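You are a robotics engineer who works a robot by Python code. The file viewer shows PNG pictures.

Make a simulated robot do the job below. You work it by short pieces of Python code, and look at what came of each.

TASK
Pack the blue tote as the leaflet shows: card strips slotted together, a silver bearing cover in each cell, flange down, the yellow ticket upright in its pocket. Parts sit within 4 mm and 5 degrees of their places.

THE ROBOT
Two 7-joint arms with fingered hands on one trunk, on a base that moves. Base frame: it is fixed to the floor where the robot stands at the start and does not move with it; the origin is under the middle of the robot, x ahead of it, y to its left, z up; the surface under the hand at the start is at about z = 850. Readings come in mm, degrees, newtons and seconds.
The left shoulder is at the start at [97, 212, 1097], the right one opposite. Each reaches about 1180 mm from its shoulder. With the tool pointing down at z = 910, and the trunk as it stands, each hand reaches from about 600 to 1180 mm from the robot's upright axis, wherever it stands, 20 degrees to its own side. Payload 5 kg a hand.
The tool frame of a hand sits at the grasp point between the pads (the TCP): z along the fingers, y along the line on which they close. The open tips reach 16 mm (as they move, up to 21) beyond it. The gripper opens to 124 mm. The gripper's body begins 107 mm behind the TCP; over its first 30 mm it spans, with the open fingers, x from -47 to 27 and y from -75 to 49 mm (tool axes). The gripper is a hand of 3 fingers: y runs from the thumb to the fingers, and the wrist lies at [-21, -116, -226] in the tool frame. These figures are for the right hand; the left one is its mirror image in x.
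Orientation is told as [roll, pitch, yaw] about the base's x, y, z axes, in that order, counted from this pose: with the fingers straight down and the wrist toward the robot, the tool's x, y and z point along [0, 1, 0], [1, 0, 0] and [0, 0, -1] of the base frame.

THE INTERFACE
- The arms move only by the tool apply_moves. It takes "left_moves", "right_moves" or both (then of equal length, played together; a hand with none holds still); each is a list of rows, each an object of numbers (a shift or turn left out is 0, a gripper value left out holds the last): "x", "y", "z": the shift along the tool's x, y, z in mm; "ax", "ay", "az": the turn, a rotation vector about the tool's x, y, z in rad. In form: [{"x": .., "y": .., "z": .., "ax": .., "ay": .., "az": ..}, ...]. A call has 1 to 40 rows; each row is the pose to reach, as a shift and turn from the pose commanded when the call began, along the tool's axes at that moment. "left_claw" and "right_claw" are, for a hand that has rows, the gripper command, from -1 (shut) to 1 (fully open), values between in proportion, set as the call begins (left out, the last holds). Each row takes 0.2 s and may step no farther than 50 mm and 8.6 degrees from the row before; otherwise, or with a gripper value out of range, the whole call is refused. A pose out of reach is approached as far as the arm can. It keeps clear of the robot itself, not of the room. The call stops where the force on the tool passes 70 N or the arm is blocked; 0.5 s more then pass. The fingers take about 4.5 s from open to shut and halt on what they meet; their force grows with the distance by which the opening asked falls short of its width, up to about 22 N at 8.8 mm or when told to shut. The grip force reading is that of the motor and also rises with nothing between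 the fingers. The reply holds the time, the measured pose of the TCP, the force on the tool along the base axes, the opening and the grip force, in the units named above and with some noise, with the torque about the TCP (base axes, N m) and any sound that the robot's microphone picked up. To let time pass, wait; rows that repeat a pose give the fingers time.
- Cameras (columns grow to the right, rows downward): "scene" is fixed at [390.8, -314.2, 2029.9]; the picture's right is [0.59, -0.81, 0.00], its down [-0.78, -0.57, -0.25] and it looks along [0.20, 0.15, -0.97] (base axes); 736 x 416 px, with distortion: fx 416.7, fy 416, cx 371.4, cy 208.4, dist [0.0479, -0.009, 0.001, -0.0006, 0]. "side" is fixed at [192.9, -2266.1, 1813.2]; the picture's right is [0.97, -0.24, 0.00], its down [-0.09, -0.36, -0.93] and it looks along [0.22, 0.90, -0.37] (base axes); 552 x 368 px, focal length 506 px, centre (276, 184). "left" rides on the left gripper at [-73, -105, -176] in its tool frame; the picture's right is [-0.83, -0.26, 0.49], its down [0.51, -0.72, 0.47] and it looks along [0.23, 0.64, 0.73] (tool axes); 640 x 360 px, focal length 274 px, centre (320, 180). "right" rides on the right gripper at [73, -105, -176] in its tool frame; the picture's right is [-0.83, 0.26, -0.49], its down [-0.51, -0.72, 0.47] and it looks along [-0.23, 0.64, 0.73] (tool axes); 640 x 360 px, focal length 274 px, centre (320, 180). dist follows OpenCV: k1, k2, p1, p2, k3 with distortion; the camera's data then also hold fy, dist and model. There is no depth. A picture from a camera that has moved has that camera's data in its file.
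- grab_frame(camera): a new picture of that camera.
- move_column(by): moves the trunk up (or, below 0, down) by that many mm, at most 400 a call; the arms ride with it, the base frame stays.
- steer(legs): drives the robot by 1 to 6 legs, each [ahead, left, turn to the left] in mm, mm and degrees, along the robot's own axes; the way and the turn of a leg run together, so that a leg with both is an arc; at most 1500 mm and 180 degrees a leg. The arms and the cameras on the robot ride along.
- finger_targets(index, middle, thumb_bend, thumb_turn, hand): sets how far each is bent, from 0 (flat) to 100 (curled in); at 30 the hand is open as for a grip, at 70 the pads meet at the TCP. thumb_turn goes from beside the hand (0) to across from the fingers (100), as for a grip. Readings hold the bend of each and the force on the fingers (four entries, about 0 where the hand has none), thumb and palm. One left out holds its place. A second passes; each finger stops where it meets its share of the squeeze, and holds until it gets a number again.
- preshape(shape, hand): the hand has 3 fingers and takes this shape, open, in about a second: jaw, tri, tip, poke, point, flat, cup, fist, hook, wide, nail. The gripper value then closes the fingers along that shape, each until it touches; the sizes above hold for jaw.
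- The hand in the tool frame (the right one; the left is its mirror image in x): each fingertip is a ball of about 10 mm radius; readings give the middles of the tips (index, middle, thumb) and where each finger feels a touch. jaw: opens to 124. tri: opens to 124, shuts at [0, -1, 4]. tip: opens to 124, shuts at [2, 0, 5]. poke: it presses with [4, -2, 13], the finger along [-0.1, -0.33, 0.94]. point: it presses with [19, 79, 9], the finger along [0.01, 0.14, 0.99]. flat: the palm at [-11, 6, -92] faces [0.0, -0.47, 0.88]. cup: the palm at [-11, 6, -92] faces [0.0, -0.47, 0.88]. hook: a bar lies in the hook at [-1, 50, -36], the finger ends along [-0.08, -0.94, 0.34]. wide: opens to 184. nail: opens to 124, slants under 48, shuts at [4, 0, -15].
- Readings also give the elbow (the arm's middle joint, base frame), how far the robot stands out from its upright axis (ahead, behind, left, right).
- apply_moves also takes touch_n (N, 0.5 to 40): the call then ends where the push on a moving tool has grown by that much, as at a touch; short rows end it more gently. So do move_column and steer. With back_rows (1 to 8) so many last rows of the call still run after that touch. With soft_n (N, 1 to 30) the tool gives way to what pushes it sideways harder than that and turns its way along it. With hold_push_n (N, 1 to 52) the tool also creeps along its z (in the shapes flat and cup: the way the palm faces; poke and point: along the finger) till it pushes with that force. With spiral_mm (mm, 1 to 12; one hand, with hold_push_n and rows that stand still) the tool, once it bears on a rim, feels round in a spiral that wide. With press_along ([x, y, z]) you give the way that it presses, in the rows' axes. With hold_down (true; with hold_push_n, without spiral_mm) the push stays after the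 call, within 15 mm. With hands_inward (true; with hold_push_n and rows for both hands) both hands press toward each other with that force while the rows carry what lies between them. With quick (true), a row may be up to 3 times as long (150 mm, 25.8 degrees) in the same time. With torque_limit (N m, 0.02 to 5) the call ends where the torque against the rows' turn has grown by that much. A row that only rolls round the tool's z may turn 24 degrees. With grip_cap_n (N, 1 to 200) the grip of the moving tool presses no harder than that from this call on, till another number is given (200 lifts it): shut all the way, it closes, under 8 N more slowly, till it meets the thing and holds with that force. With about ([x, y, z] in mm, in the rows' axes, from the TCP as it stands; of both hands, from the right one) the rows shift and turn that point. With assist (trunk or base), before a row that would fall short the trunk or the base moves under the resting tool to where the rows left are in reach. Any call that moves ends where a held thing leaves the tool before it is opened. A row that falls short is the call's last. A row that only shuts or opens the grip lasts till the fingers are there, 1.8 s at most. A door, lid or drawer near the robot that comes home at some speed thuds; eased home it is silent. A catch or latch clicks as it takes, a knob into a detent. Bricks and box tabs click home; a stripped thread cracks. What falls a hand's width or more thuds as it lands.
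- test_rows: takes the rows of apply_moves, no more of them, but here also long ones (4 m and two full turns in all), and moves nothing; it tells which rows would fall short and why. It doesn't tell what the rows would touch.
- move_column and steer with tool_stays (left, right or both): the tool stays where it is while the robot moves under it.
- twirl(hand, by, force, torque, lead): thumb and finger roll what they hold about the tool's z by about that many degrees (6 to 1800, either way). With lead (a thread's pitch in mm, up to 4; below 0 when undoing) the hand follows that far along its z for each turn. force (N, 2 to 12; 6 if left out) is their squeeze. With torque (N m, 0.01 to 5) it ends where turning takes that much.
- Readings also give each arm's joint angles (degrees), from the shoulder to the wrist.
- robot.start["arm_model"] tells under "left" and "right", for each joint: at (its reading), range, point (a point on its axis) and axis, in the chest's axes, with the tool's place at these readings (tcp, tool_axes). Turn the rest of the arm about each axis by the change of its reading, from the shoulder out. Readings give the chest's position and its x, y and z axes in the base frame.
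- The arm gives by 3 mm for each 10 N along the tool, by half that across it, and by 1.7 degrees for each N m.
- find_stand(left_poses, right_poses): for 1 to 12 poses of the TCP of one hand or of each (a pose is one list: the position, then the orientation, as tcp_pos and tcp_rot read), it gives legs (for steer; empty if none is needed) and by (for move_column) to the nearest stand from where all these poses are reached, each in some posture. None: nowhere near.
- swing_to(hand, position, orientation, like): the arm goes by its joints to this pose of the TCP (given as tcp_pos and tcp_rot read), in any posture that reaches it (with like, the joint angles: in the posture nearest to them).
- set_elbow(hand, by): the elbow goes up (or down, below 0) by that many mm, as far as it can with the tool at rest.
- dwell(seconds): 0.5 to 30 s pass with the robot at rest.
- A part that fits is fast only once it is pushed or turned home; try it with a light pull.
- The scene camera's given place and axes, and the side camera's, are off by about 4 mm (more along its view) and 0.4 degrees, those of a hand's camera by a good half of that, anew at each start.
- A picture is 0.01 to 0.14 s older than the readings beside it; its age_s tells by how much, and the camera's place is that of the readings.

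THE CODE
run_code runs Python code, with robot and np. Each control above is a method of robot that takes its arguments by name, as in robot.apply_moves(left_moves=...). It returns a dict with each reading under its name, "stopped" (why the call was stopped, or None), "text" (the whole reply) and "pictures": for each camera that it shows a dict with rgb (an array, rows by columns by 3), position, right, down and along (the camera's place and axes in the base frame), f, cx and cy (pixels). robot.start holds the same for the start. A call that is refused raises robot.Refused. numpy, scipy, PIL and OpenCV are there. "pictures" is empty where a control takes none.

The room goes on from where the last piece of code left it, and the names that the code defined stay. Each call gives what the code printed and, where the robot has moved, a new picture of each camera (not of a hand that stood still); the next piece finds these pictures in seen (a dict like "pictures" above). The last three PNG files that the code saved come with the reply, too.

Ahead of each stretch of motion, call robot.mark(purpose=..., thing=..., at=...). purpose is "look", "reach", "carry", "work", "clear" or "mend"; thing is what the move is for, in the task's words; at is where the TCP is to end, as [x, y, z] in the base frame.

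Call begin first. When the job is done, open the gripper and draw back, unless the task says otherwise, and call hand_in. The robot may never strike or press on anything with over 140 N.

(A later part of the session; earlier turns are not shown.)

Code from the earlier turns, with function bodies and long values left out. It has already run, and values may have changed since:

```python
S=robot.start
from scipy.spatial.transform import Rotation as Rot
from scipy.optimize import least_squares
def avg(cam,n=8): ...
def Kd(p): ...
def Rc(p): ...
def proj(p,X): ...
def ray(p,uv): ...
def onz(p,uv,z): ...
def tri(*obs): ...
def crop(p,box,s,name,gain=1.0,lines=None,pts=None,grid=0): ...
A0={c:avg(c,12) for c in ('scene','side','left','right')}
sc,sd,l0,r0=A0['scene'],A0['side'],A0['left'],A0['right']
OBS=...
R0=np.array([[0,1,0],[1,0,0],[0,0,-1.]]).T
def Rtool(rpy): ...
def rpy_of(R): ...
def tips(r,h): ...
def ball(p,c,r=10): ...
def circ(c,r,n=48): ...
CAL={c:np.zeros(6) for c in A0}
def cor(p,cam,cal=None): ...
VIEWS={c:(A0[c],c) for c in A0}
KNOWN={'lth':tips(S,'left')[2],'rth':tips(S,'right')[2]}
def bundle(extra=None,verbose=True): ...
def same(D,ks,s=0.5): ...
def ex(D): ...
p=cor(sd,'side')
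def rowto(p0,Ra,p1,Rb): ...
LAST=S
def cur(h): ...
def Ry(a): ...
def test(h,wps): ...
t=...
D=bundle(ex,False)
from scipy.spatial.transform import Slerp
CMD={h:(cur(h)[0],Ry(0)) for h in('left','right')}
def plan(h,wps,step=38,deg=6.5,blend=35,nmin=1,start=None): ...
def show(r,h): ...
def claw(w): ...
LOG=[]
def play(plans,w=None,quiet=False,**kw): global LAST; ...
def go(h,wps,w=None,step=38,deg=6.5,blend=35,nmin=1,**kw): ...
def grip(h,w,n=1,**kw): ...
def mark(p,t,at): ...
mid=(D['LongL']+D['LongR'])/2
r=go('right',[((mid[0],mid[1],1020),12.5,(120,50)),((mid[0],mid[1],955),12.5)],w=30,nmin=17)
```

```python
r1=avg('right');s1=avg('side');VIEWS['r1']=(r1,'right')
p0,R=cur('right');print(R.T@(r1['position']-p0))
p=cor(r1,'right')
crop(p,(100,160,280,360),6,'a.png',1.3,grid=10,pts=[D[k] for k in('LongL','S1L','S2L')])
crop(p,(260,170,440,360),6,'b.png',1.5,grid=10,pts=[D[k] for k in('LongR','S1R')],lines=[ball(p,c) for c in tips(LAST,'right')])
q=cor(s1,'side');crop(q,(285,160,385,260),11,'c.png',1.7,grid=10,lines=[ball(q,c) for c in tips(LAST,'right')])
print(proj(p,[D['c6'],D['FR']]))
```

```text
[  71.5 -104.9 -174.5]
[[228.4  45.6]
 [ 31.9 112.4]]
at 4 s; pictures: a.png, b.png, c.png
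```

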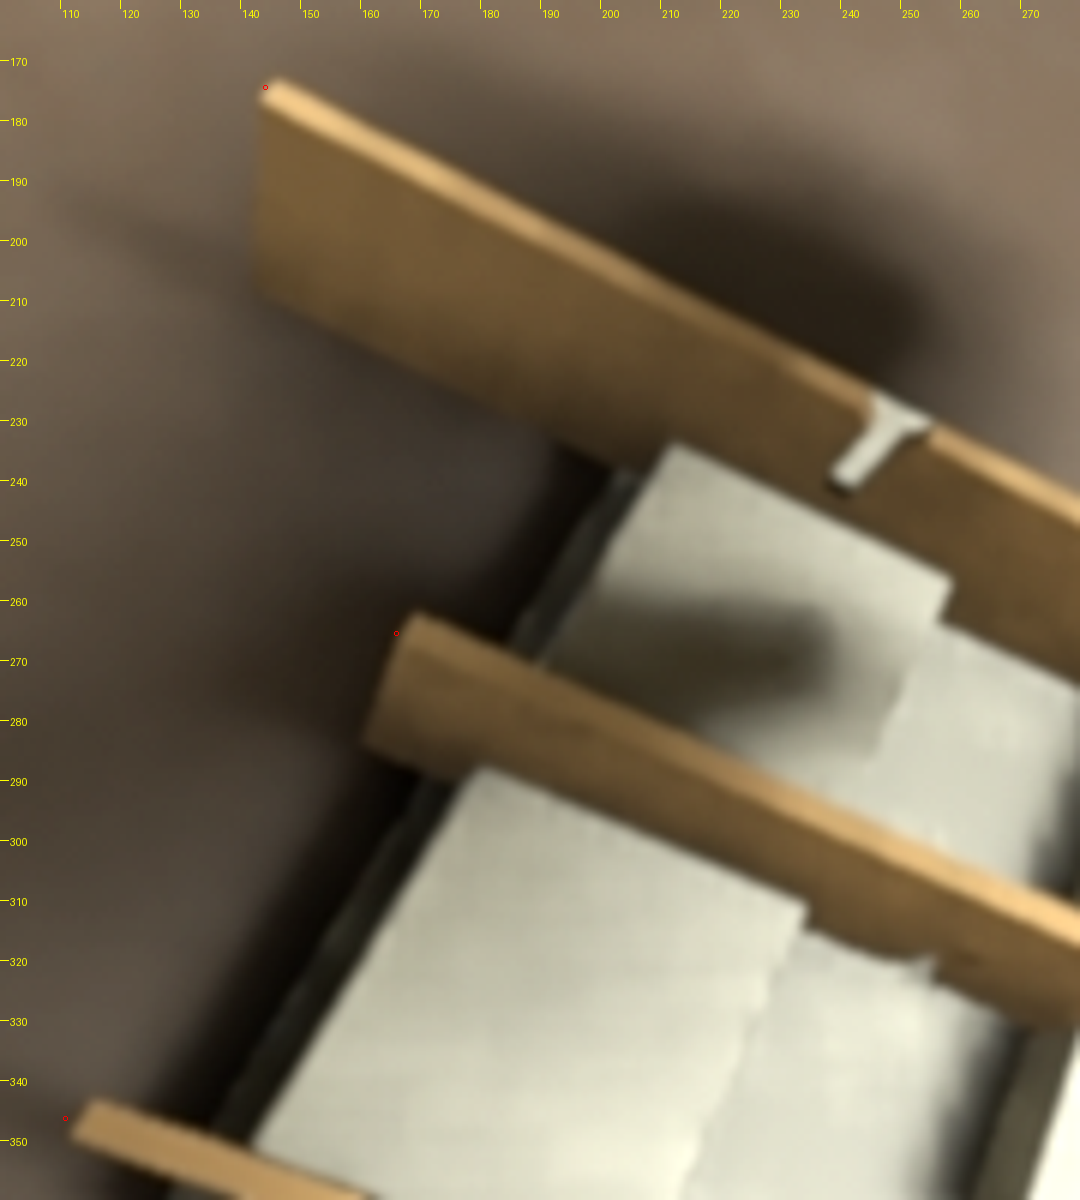

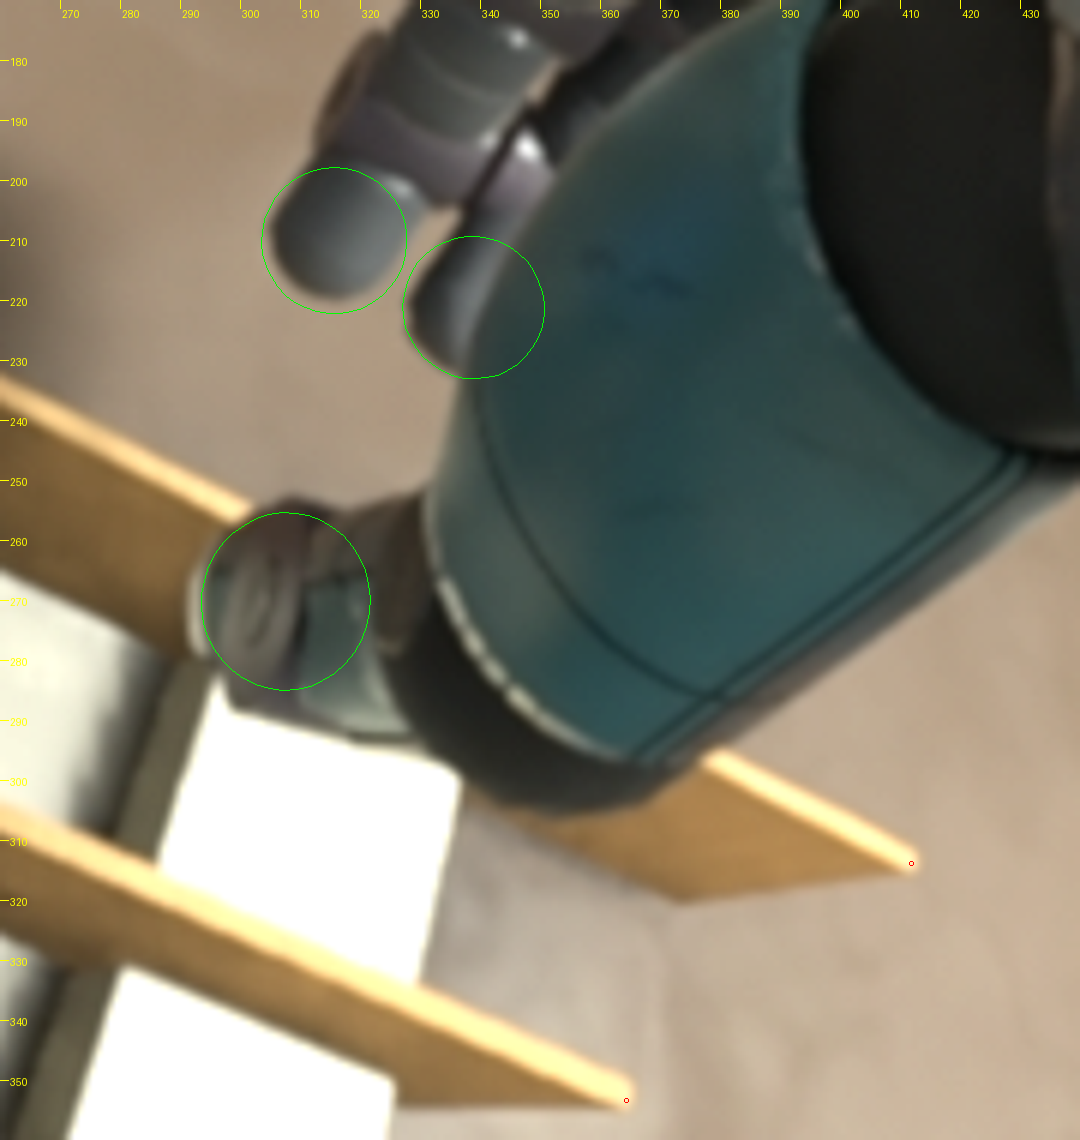

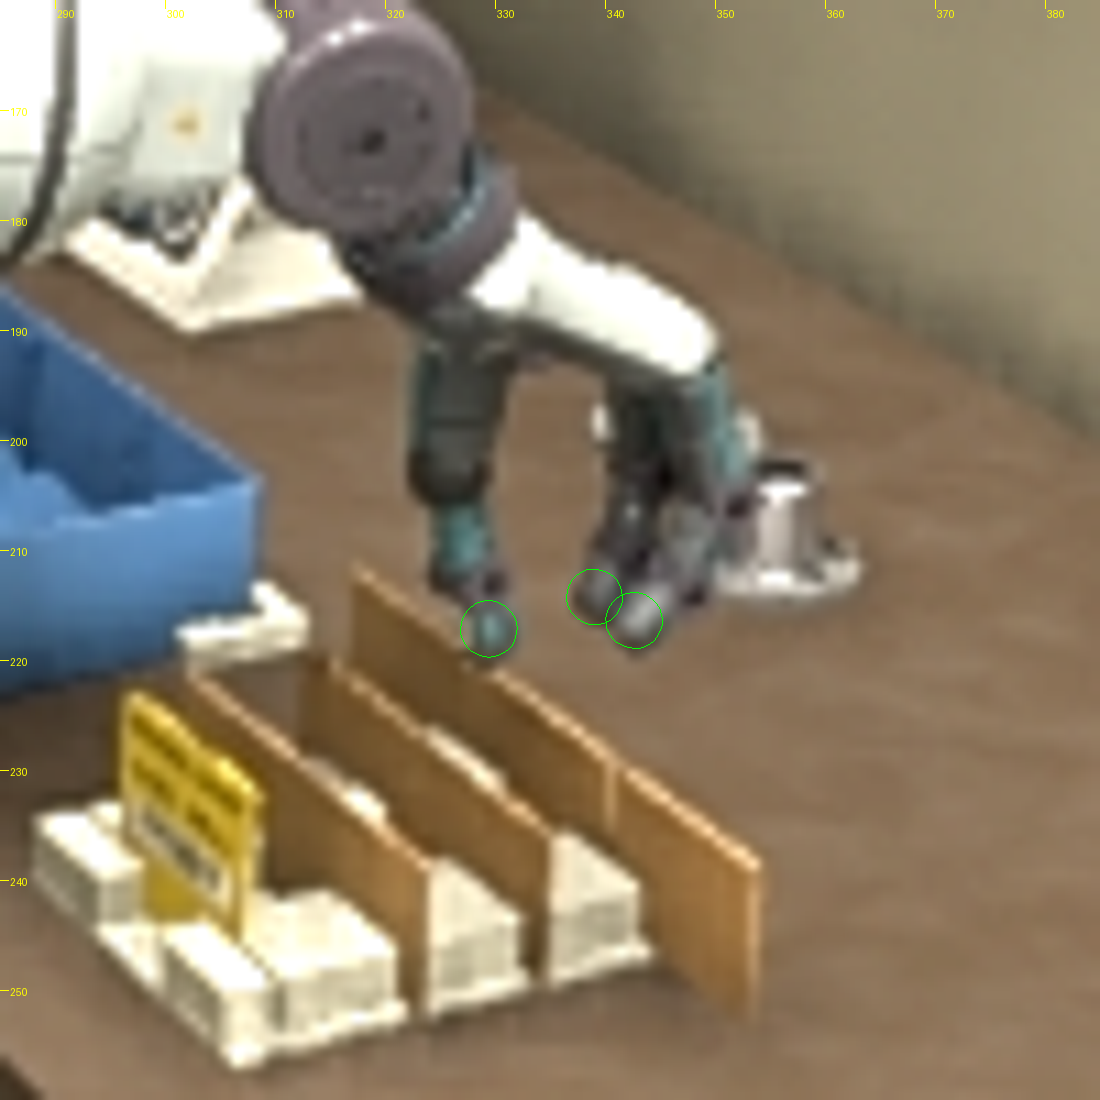

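```python
OBS['LongL']['r1']=(144.7,174.5);OBS['LongR']['r1']=(412.8,313.4)
OBS['S1L']['r1']=(168.2,264.2);OBS['S1R']['r1']=(365.2,352.4);OBS['S2L']['r1']=(113.6,346.3)
OBS['LongLb']={'r1':(142.3,209),'scene':(493.6,217.2),'right':(309.5,160.5)}
OBS['LongRb']={'r1':(373.5,321),'scene':(585.5,255.2),'side':(353.3,252.8)}
KNOWN['ri1']=tips(LAST,'right')[0];OBS['ri1']={'r1':(315.8,208.9)}
KNOWN['rm0']=tips(S,'right')[1];OBS['rm0']={'right':(350.6,182.1)}
KNOWN['lm0']=tips(S,'left')[1];OBS['lm0']={'left':(288.4,181.6)}
D=bundle(ex,False)
for k in ('FL','FR','NR','NL','LongL','LongR','LongLb','LongRb','S1L','S1R','S2L','S2R','TkL','TkR'):print(k,D[k],{v:np.round(proj(cor(*VIEWS[v]),D[k])[0]-uv,1).tolist() for v,uv in OBS[k].items()})
def info(a,b):
    d=D[a]-D[b];return (D[a]+D[b])/2,np.degrees(np.arctan2(-d[0],d[1])),np.linalg.norm(d)
for a,b in(('LongL','LongR'),('S1L','S1R'),('S2L','S2R'),('TkL','TkR'),('FL','FR'),('NL','NR'),('FL','NL'),('FR','NR')):print(a,b,info(a,b))
mid,yw,_=info('LongL','LongR')
assert abs(yw-12.5)<1 and np.linalg.norm(mid[:2]-CMD['right'][0][:2])<4
off=cur('right')[0]-CMD['right'][0]
tg=np.array([mid[0],mid[1],903.5])
mark('reach','long card strip',tg)
r=go('right',[(tg-off*0.8,yw)],w=22,step=14)
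if np.linalg.norm(r['right_wrist_force'])<3:
    r=grip('right',0,n=3)
```

```text
scene [1.3, -1.12, -2.6, 0.43, 0.29, 0.25]
side [0.27, 0.67, -0.07, 0.18, 0.04, -0.2]
left [-1.75, 0.3, 0.73, 0.06, 0.14, -0.09]
right [0.06, 0.09, 1.78, -0.11, -0.37, -0.15]
FL [735.1 -94.8 918.6] {'scene': [-0.1, -0.1], 'right': [-0.1, -0.1], 'side': [0.4, 0.0], 'left': [0.2, 0.0]}
FR [ 795.2 -362.2  918.6] {'scene': [-0.0, -0.0], 'right': [0.1, 0.1], 'side': [0.0, -0.1]}
NR [ 625.9 -399.9  918.6] {'scene': [0.4, 0.1], 'right': [-0.2, -0.2], 'side': [-0.3, -0.2]}
NL [ 565.8 -133.1  918.8] {'scene': [-0.0, -0.8], 'right': [0.1, 0.4], 'side': [-0.3, 0.3]}
LongL [ 811.8 -437.8  914. ] {'scene': [0.2, -0.0], 'right': [-0.2, -0.3], 'side': [-0.4, -0.4], 'r1': [0.1, 0.1]}
LongR [ 870.3 -701.8  914.2] {'scene': [0.0, -0.0], 'side': [0.2, 0.0], 'r1': [-0.2, 0.1]}
LongLb [ 809.9 -439.4  855.4] {'r1': [0.1, -0.5], 'scene': [-0.0, 0.3], 'right': [0.0, 0.7]}
LongRb [ 869.2 -702.1  854.1] {'r1': [0.3, -0.2], 'scene': [-0.0, -0.0], 'side': [-0.4, 0.3]}
S1L [ 773.6 -497.7  914. ] {'scene': [0.1, -0.2], 'side': [0.2, -0.3], 'r1': [-0.1, 0.2]}
S1R [ 810.5 -663.6  914.1] {'scene': [-0.2, 0.1], 'side': [0.6, -0.2], 'r1': [-0.0, 0.1]}
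S2L [ 724.5 -508.5  914.1] {'scene': [0.2, -0.1], 'side': [-0.2, 0.3], 'r1': [-0.1, -0.0]}
S2R [ 762.  -675.4  914.1] {'scene': [-0.2, 0.2], 'side': [0.4, 0.0]}
TkL [ 688.9 -556.7  932.5] {'scene': [0.1, -0.1], 'side': [-0.2, 0.1]}
TkR [ 709.1 -644.4  933.7] {'scene': [0.1, -0.1], 'side': [-0.1, 0.0]}
LongL LongR (array([ 841. , -569.8,  914.1]), np.float64(12.490365132193967), np.float64(270.4506977609008))
S1L S1R (array([ 792. , -580.7,  914. ]), np.float64(12.545881869835107), np.float64(169.98602307346715))
S2L S2R (array([ 743.3, -592. ,  914.1]), np.float64(12.638378011546902), np.float64(170.99706198063507))
TkL TkR (array([ 699. , -600.5,  933.1]), np.float64(13.012004582529768), np.float64(89.9849002519008))
FL FR (array([ 765.2, -228.5,  918.6]), np.float64(12.668982154650525), np.float64(274.12707465248144))
NL NR (array([ 595.8, -266.5,  918.7]), np.float64(12.70639554799148), np.float64(273.5022912697356))
FL NL (array([ 650.4, -114. ,  918.7]), np.float64(-77.24374548658454), np.float64(173.64996341443413))
FR NR (array([ 710.6, -381.1,  918.6]), np.float64(-77.45008278165787), np.float64(173.47139112676612))
right t 5.5 stop None pos [841.9, -570.7, 903.7] rot [-0.1, -0.1, 12.4] F [0.2, 0.4, -0.1] T [0.0, 0.03, 0.06] w 22.6 gf 0.1 ff [0.1, 0.0, 0.0, 0.0, 0.0, 0.0] tips [[8.2, 20.6, 4.7], [-16.3, 21.4, 4.9], [0.6, -21.7, 2.8]] J [-15.5, 117.0, 36.4, 79.5, 116.0, -39.4, -9.7] elb [298.9, -629.9, 1221.8] cmd [ 840.3 -570.3  903.2]
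    right joints allow a turn about the tool's z of [170.0, -90.0]
right t 7.5 stop None pos [841.9, -570.8, 903.8] rot [-0.1, -0.2, 12.5] F [0.3, 0.4, -0.8] T [-0.02, 0.0, 0.03] w 1.3 gf 22.4 ff [10.9, 7.6, 0.0, 0.1, 18.0, 0.1] tips [[8.3, 7.0, 4.2], [-14.8, 6.6, 5.8], [-0.9, -11.8, 2.9]] J [-15.5, 117.0, 36.4, 79.5, 116.0, -39.3, -9.7] elb [298.9, -629.9, 1221.8] cmd [ 840.3 -570.3  903.2]
    left_mean force [-0.05, -0.21, 0.05]
    right_mean force [0.37, -0.02, 0.21]
    right_touch [[9.5, -0.4, 4.3], [-15.0, -0.2, 4.7], [0.0, -3.0, 3.7]]
    right joints allow a turn about the tool's z of [170.0, -90.0]
at 8 s; pictures: scene, right, side
```

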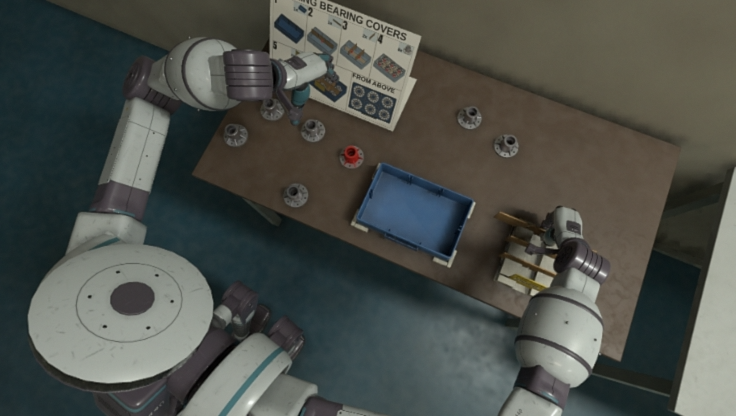

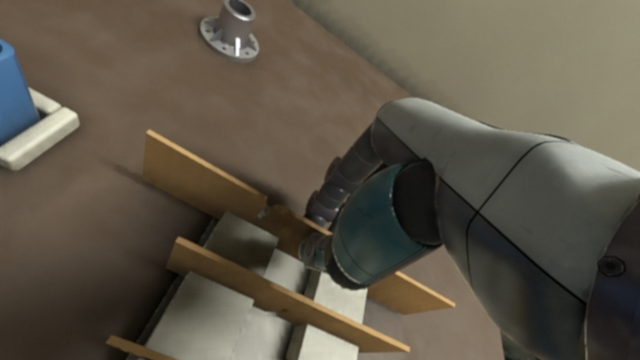

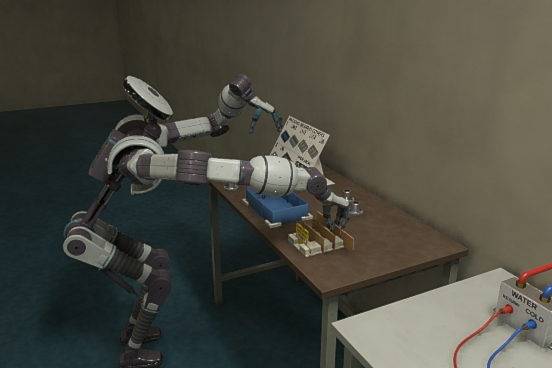

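```python
r2=avg('right');VIEWS['r2']=(r2,'right');G1=LAST
TC=np.mean([D[k] for k in('FL','FR','NR','NL')],0);TY=12.68
def ax(a): a=np.radians(a);return np.array([np.cos(a),np.sin(a),0]),np.array([-np.sin(a),np.cos(a),0])
U,V=ax(TY);Z=np.array([0,0,1.])
def T(u,v,z): return np.array([TC[0],TC[1],0])+u*U+v*V+z*Z
def Ti(X): d=np.array(X)-[TC[0],TC[1],0];return np.array([d@U,d@V,d@Z]).T
c=CMD['right'][0]
mark('carry','long card strip',T(1,0,903))
r=go('right',[((c[0],c[1],1010),12.5,(35,60)),(T(1,0,1010),TY,(70,25)),(T(1,0,980),TY)],step=32)
r3=avg('right');VIEWS['r3']=(r3,'right');H1=LAST
crop(r2,(120,110,300,290),6,'a.png',1.3,grid=10)
crop(r3,(40,60,260,280),6,'b.png',1.3,grid=10)
crop(r3,(320,220,500,360),7,'c.png',1.6,grid=10)
```

```text
right t 11.6 stop None pos [682.0, -247.1, 979.3] rot [0.1, 0.0, 12.7] F [0.5, 0.3, -0.3] T [0.0, -0.01, 0.0] w 0.5 gf 22.5 ff [12.0, 7.6, 0.1, 0.0, 19.4, 0.0] tips [[8.3, 7.0, 4.2], [-15.5, 6.0, 3.7], [-0.9, -11.8, 2.9]] J [6.7, 126.8, 30.0, 124.0, 84.1, -42.1, 53.4] elb [273.3, -586.2, 1344.7] cmd [ 681.5 -247.3  980. ]
    right_touch [[9.0, 0.3, 4.0], [-16.9, -1.0, 3.1], [0.2, -2.7, 3.4]]
    right joints allow a turn about the tool's z of [130.0, -210.0]
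at 12 s; pictures: scene, right, side, a.png, b.png, c.png
```

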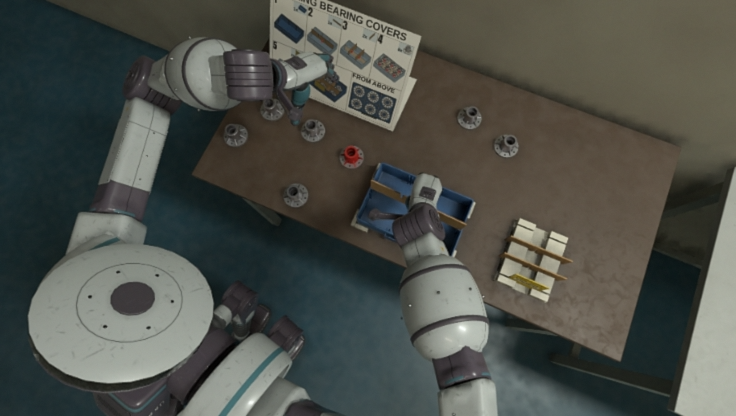

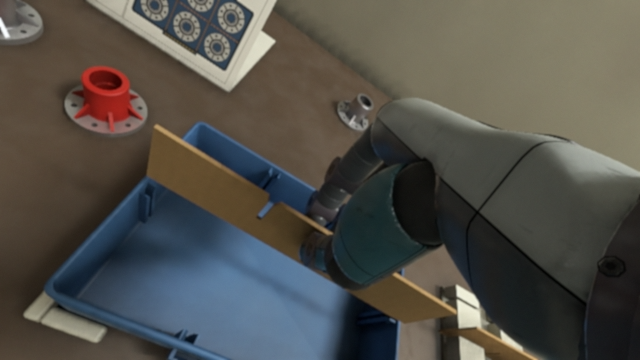

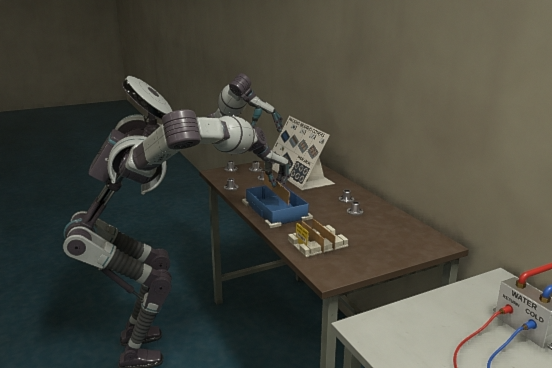

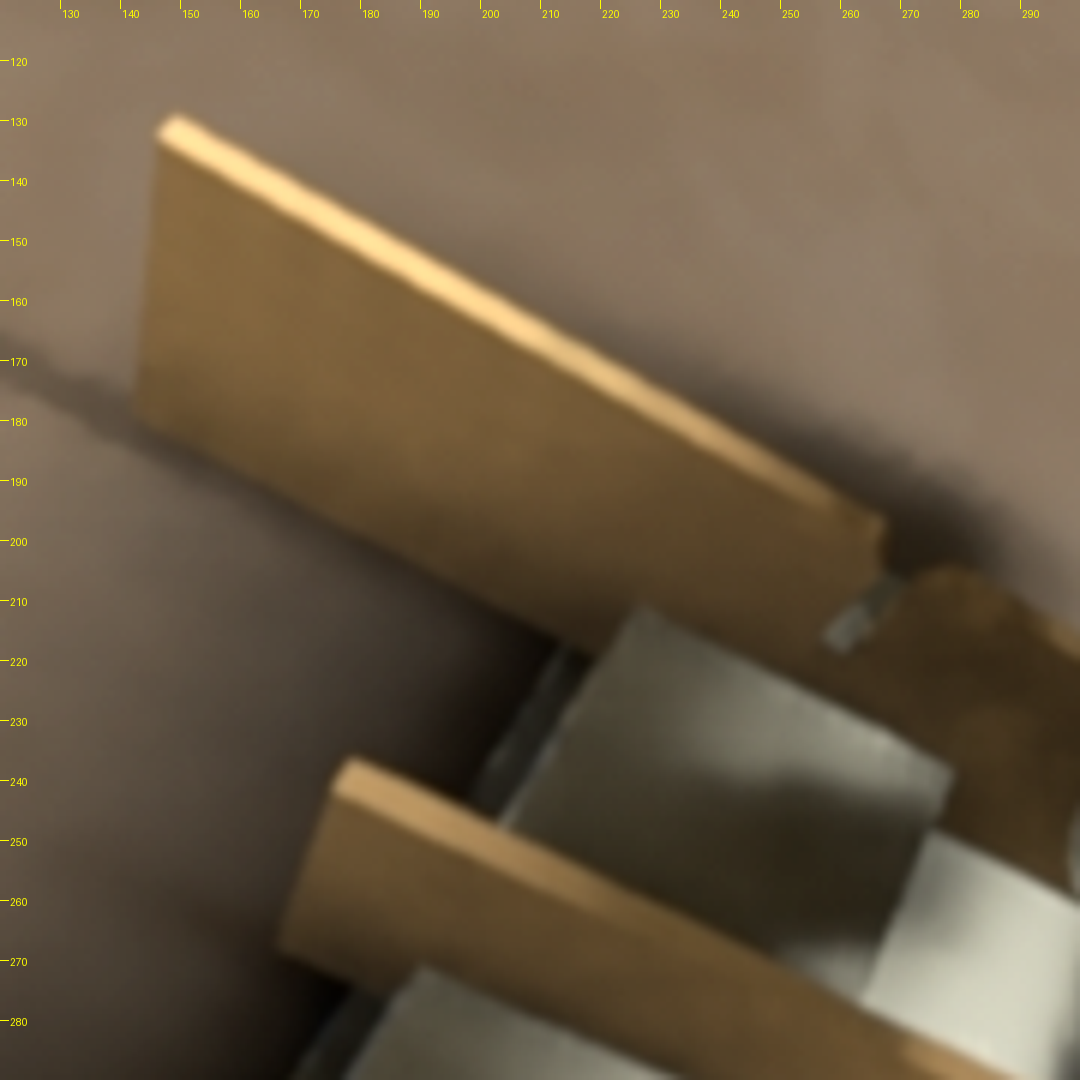

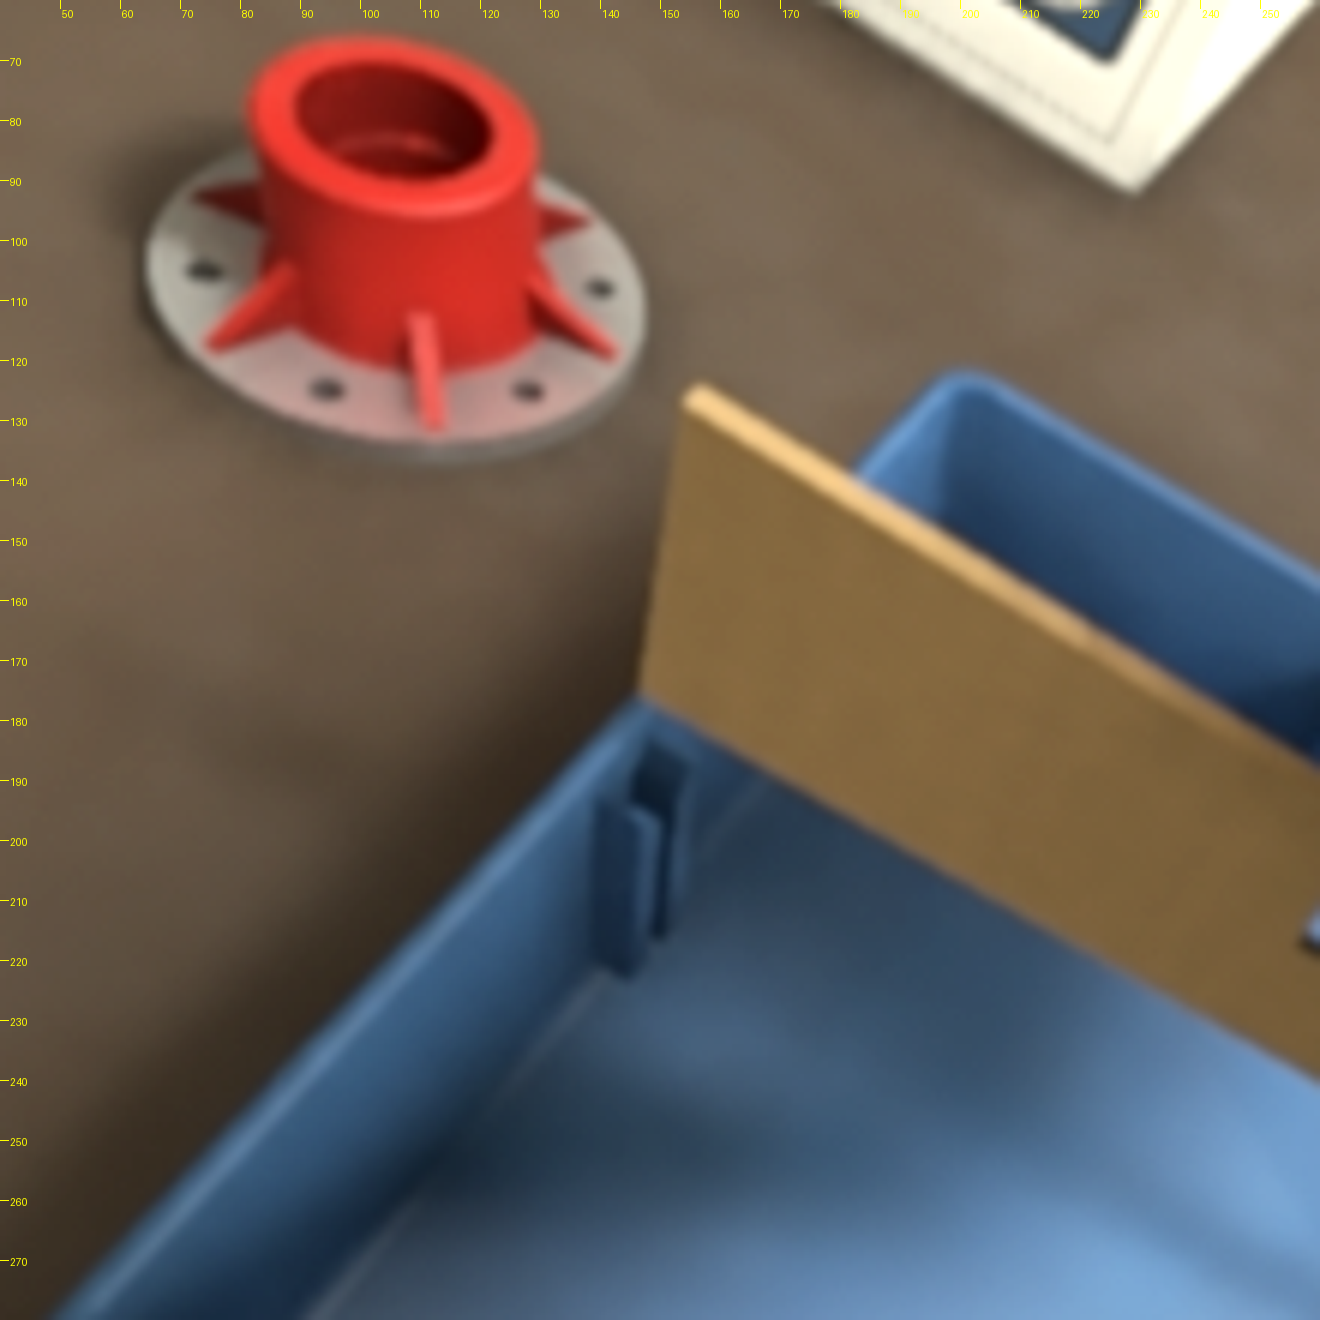

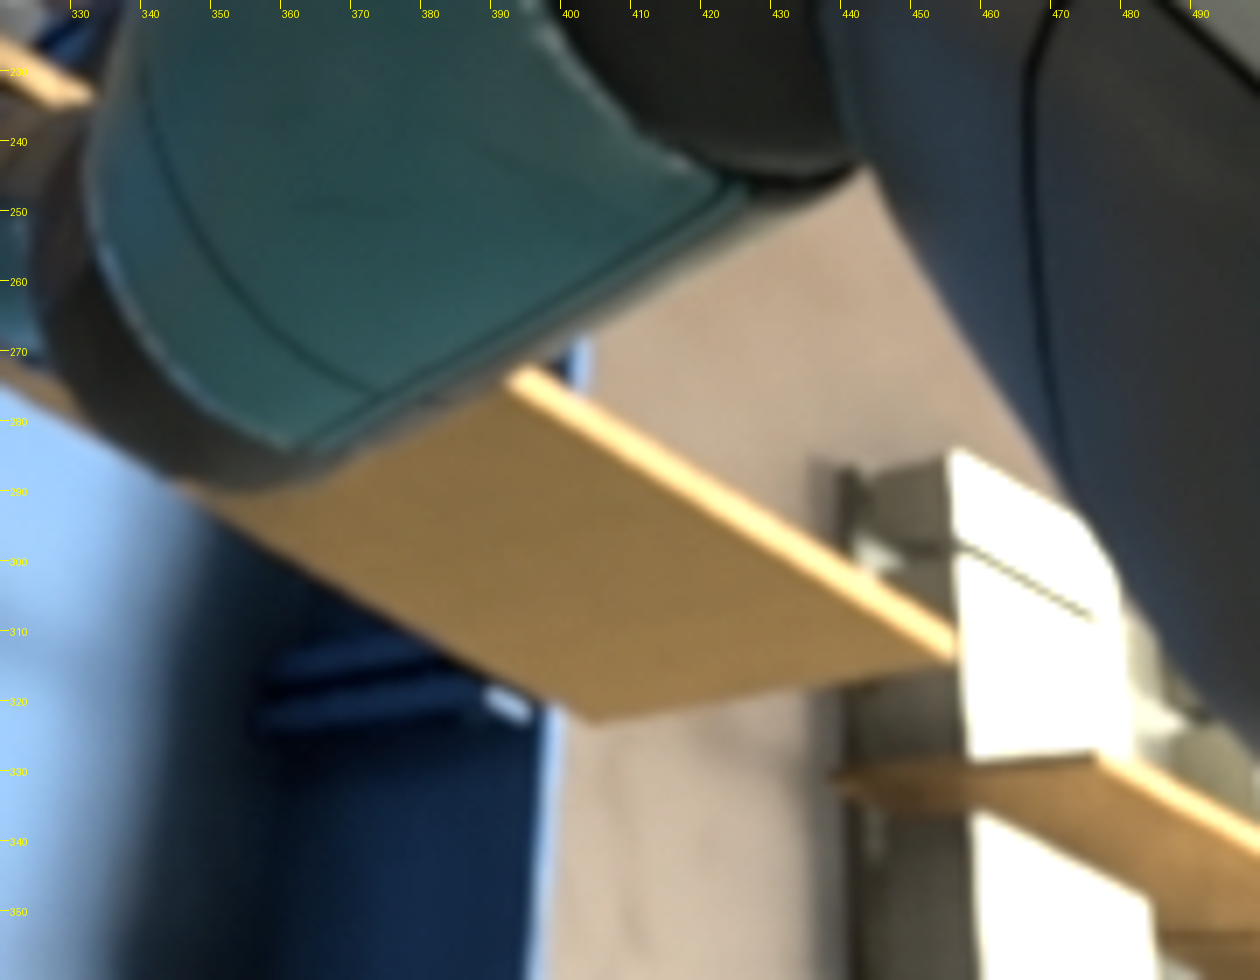

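```python
l3=avg('left');c3=avg('scene');s3=avg('side')
VIEWS.update(l3=(l3,'left'))
crop(l3,(500,90,640,340),5,'a.png',1.6,grid=10)
crop(c3,(345,155,485,275),9,'b.png',1.5,grid=10)
crop(r3,(20,250,240,360),6,'c.png',1.5,grid=10)
print(l3['position'],l0['position'])
```

```text
[ 603.4   16.5 1302.3] [ 603.4   16.7 1302.2]
at 12 s; pictures: a.png, b.png, c.png
```

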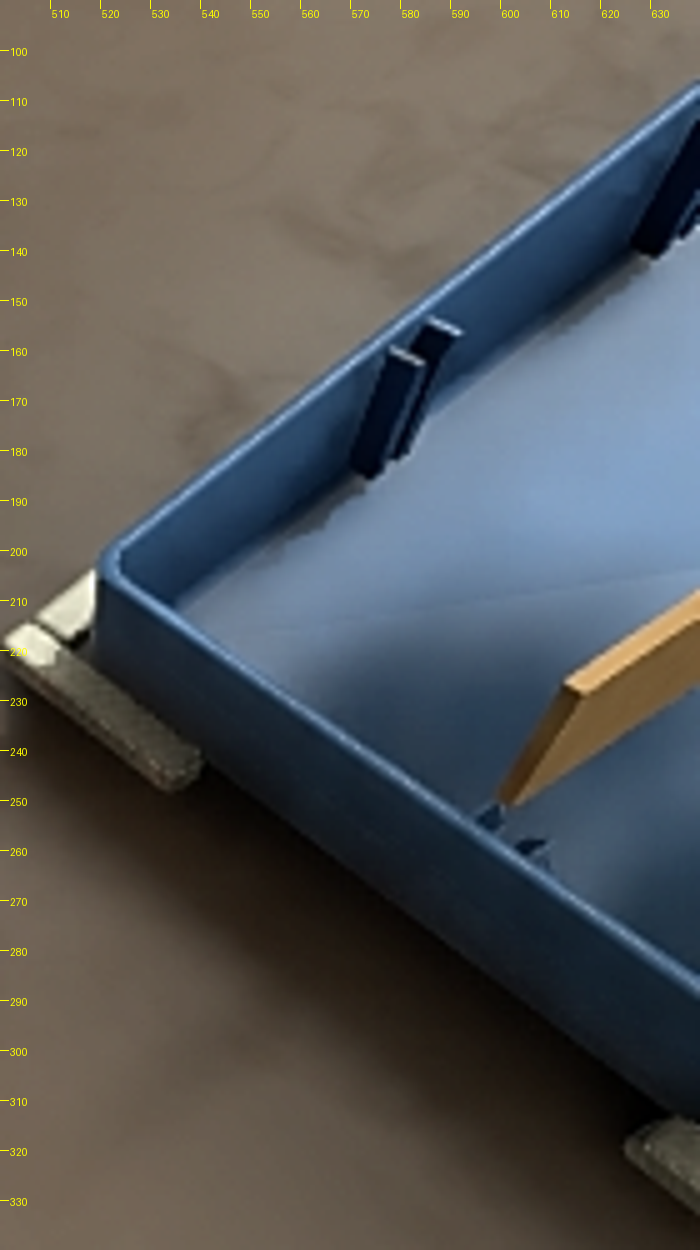

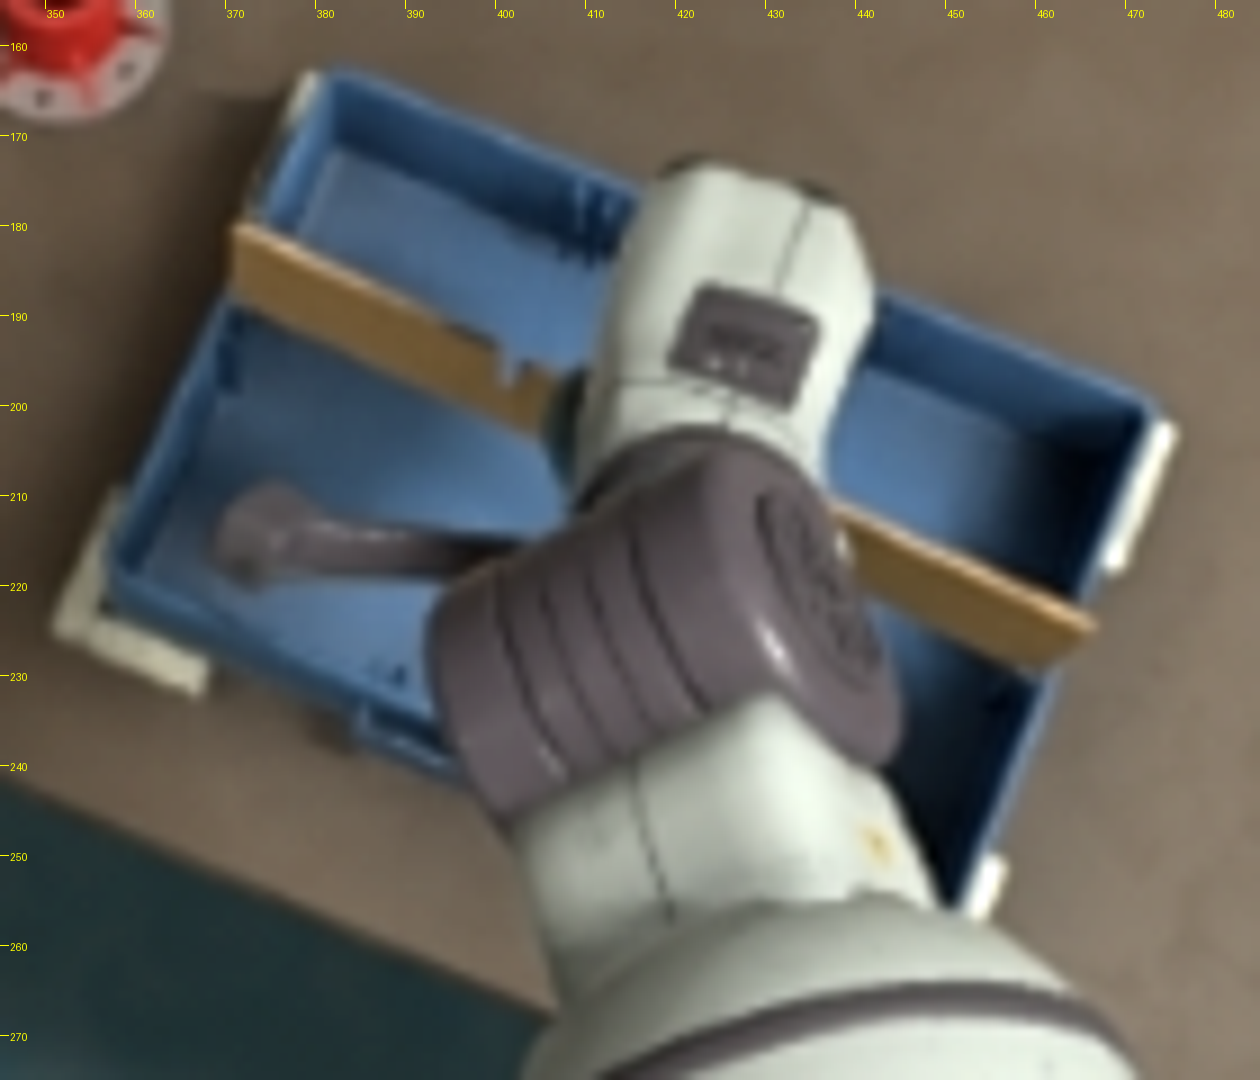

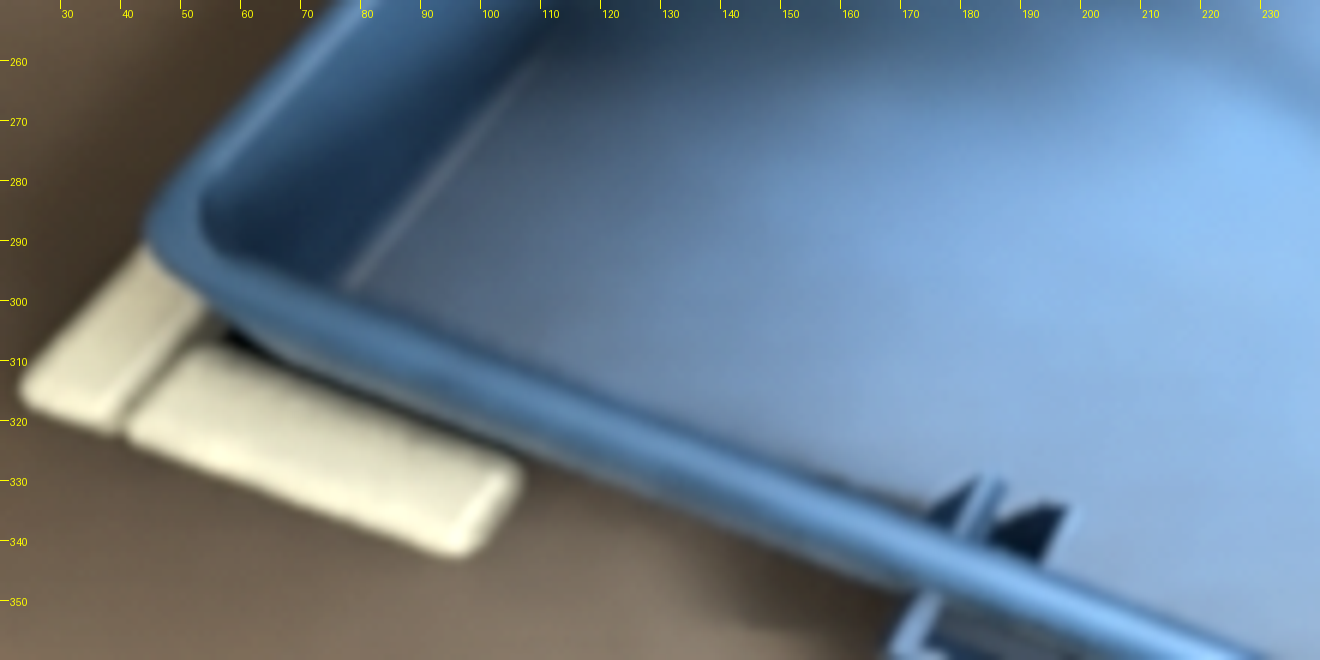

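```python
OBS['FL']['r3']=(199.8,122.8);OBS['NL']['r3']=(48.8,289.5)
OBS['rh1']['r3']=(140,108);OBS['rh2']['r3']=(128,125.1);OBS['rh3']['r3']=(94.5,124.9)
OBS['rh4']={'r3':(74.1,105.1),'left':(460.3,284.1)}
OBS['red']['r3']=(105.6,80.0)
OBS['leafBR']['r3']=(229,92.5)
OBS['S1L']['r2']=(177,238.8);OBS['S1L']['r3']=(476.3,328.5)
OBS['gLn']={'r3':(149,196),'l3':(609.7,257.8),'right':(77.2,89.3)}
OBS['gLf']={'r3':(155.2,187),'l3':(599.6,250.6),'right':(81.3,84.2)}
OBS['gRn']={'r3':(392.5,320.5),'right':(274.8,166.4),'scene':(459.2,229.7)}
OBS['gRf']={'right':(275.7,161),'scene':(460.8,226.3)}
OBS['gN1a']={'r3':(185,329.7),'right':(120,161.3)}
OBS['gN1b']={'r3':(199,334.3),'right':(128.5,164.3)}
OBS['gF1a']={'l3':(581.2,161.2),'right':(171.7,77.8)}
OBS['gF1b']={'l3':(588.8,155.4),'right':(179.5,81)}
def ex2(D): return ex(D)+same(D,[k for k in D if k[0]=='g'],0.7)
D=bundle(ex2,False)
for k in ('FL','FR','NR','NL','red','rh1','rh2','rh3','rh4','S1L')+tuple(k for k in D if k[0]=='g'):print(k,Ti(D[k]),{v:np.round(proj(cor(*VIEWS[v]),D[k])[0]-uv,1).tolist() for v,uv in OBS[k].items()})
def fitplate(obs,x0,prior=None):
    # plate frame: origin top middle; a = thickness dir, b = length dir, z up
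    def W(x,q): return x[:3]+Rot.from_euler('xyz',x[3:6],degrees=True).apply(q)
    def res(x):
        r=[(proj(p,W(x,q))[0]-uv)/0.5 for p,q,uv in obs]
        return np.r_[np.ravel(r),prior(x) if prior else []]
    s=least_squares(res,np.array(x0,float),loss='soft_l1',f_scale=2)
    print('res px',s.fun*0.5);print('sd',np.round(np.sqrt(np.diag(np.linalg.inv(s.jac.T@s.jac))),2).tolist())
    return s.x,lambda q:W(s.x,q)
pr,pl,pc=cor(r3,'right'),cor(l3,'left'),cor(c3,'scene')
Lh=135
ob=[(pr,(0,Lh,0),(155.2,125.0)),(pr,(0,-Lh,0),(457,312.5)),(pr,(-2,Lh,-60),(146.2,176)),(pr,(-2,-Lh,-60),(404.5,323.6)),
(pl,(0,Lh,0),(614,227.6)),(pl,(0,Lh,-60),(600.8,250.8)),(pc,(0,Lh,0),(371.2,179.9)),(pc,(0,-Lh,0),(466.8,224.6)),(pc,(-2,Lh,-60),(370.3,188)),(pc,(-2,-Lh,-60),(459.3,230))]
for o in (ob,ob[:4]):
    x,W=fitplate(o,[680,-247,990,0,0,10]);print(np.round(x,2).tolist(),Ti(W([(0,0,0),(0,Lh,-60),(0,-Lh,-60)])),Ti(cur('right')[0]))
print(info('LongL','LongR'))
```

```text
scene [1.37, 0.85, -2.54, 0.27, 0.31, 0.08]
side [-3.33, 2.11, 2.61, 0.12, -0.06, -0.28]
left [-2.88, 0.6, 1.44, -0.15, 0.15, -0.2]
right [-1.65, 0.76, 0.86, -0.23, -0.57, -0.3]
FL [ 88.3 137.9 918.6] {'scene': [-0.2, -0.2], 'right': [-0.1, -0.3], 'side': [0.5, 0.1], 'left': [0.1, 0.1], 'r3': [0.1, 0.3]}
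FR [  87.2 -136.7  918.6] {'scene': [0.0, -0.1], 'right': [-0.1, 0.2], 'side': [0.1, -0.0]}
NR [ -86.5 -135.9  918.5] {'scene': [0.4, 0.2], 'right': [-0.3, -0.3], 'side': [-0.3, -0.1]}
NL [-84.7 137.4 918.5] {'scene': [0.2, -1.0], 'right': [1.4, -0.4], 'side': [-0.1, 0.5], 'r3': [-0.8, 0.2]}
red [ 92.6 237.  895.5] {'scene': [-0.3, -0.4], 'side': [-1.0, 0.0], 'left': [-0.2, 0.0], 'r3': [0.3, 0.4]}
rh1 [112.5 215.4 855.5] {'scene': [-0.1, -0.2], 'right': [0.2, -0.1], 'r3': [-0.1, 0.3]}
rh2 [ 84.2 209.3 855.5] {'scene': [-0.1, 0.1], 'left': [-0.1, -0.1], 'right': [0.1, -0.4], 'r3': [-0.0, 0.3]}
rh3 [ 64.6 230.8 855.5] {'scene': [-0.1, -0.2], 'left': [0.1, 0.1], 'right': [0.3, -0.3], 'r3': [-0.1, 0.2]}
rh4 [ 73.6 258.3 856.2] {'r3': [-0.0, 0.0], 'left': [-0.0, -0.0]}
S1L [  35.6 -263.4  914.3] {'scene': [0.0, -0.2], 'side': [0.2, -0.4], 'r1': [0.3, -0.5], 'r2': [-0.5, 1.1], 'r3': [0.3, -0.8]}
gLn [ -1.4 130.6 913.1] {'r3': [-0.4, -0.3], 'l3': [0.1, -0.3], 'right': [0.2, 0.4]}
gLf [  7.8 131.  913.6] {'r3': [0.1, -0.0], 'l3': [-0.2, 0.2], 'right': [-0.1, 0.5]}
gRn [  -3.9 -131.4  913.3] {'r3': [-0.3, -0.0], 'right': [-0.0, -0.1], 'scene': [0.3, 0.2]}
gRf [   7.  -131.2  913.1] {'right': [-0.0, -0.0], 'scene': [0.0, 0.0]}
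gN1a [-77.5  52.5 912.7] {'r3': [0.3, 0.3], 'right': [-0.4, -0.7]}
gN1b [-77.1  42.6 912.8] {'r3': [-0.4, 0.3], 'right': [0.7, -1.0]}
gF1a [ 85.2  52.5 913.1] {'l3': [0.0, 0.1], 'right': [0.1, -0.1]}
gF1b [ 85.2  41.5 913.1] {'l3': [-0.0, -0.1], 'right': [-0.1, 0.1]}
res px [-0.   0.1 -0.3 -0.7  0.1 -0.1  0.3  0.9  0.5  0.1 -0.4 -0.1 -0.3 -0.1 -0.7 -0.2 -0.1 -0.   1.2  0.5]
sd [0.28, 0.2, 0.31, 0.13, 0.33, 0.1]
[682.62, -245.12, 990.93, 0.15, 2.77, 9.86] [[   2.6    1.9  990.9]
 [   6.4  137.   931.4]
 [  -7.  -132.6  930.6]] [  1.5   0.1 979.3]
res px [ 0.1  0.3 -0.1 -0.1 -0.2 -0.4  0.2  0.2]
sd [0.38, 0.86, 0.64, 0.45, 0.44, 0.3]
[681.98, -246.54, 991.88, 0.89, 2.02, 10.32] [[   1.7    0.6  991.9]
 [   5.2  136.5  934. ]
 [  -6.  -133.2  929.8]] [  1.5   0.1 979.3]
(array([ 840. , -569.1,  914.4]), np.float64(12.376322654953004), np.float64(270.20503674535996))
at 12 s; pictures: none, as the robot has not moved
```

```python
TC=T(2.1,1.2,918.6);TY=12.38;U,V=ax(TY)
def placecmd(h,x,pos,yaw):
    Rn=Rot.from_euler('xyz',x[3:6],degrees=True).as_matrix();Rd=Rot.from_euler('z',yaw,degrees=True).as_matrix()
    dR=Rd@Rn.T;p,R=CMD[h];return np.array(pos)+dR@(p-x[:3]),dR@R
x=np.array([682.5,-245.4,991.1,0.25,2.6,9.95])
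p,R=placecmd('right',x,T(0,0,981.5),TY);print(p,rpy_of(R))
mark('carry','long card strip',p-[0,0,68])
r=go('right',[(p,R)],step=6,deg=2)
r4=avg('right');l4=avg('left');c4=avg('scene');VIEWS['r4']=(r4,'right');H2=LAST
def rect(a,b,z): return np.array([T(a,b,z),T(a,-b,z),T(-a,-b,z),T(-a,b,z),T(a,b,z)])
def dense(L,n=20): return np.concatenate([np.linspace(L[i],L[i+1],n) for i in range(len(L)-1)])
crop(r4,(110,105,220,235),9,'a.png',1.7,grid=10)
crop(r4,(340,250,480,350),9,'b.png',2.0,grid=10)
crop(l4,(570,200,640,290),12,'c.png',1.8,grid=10)
```

```text
[ 681.9 -247.8  970.4] [-0.4 -2.6 15.1]
right t 12.5 stop None pos [682.3, -248.4, 970.1] rot [-0.4, -2.7, 15.1] F [0.4, 0.3, -0.7] T [-0.01, -0.03, -0.02] w 0.5 gf 21.7 ff [12.0, 7.5, 0.0, 0.0, 19.4, 0.1] tips [[8.3, 7.0, 4.2], [-15.5, 6.0, 3.7], [-0.9, -11.8, 2.9]] J [6.3, 125.1, 29.3, 125.5, 78.9, -39.9, 54.3] elb [266.2, -593.5, 1335.4] cmd [ 681.9 -247.8  970.4]
    right_touch [[10.0, 0.1, 3.6], [-15.3, -0.9, 4.5], [0.2, -2.9, 2.2]]
    right joints allow a turn about the tool's z of [130.0, -210.0]
at 12 s; pictures: scene, right, side, a.png, b.png, c.png
```

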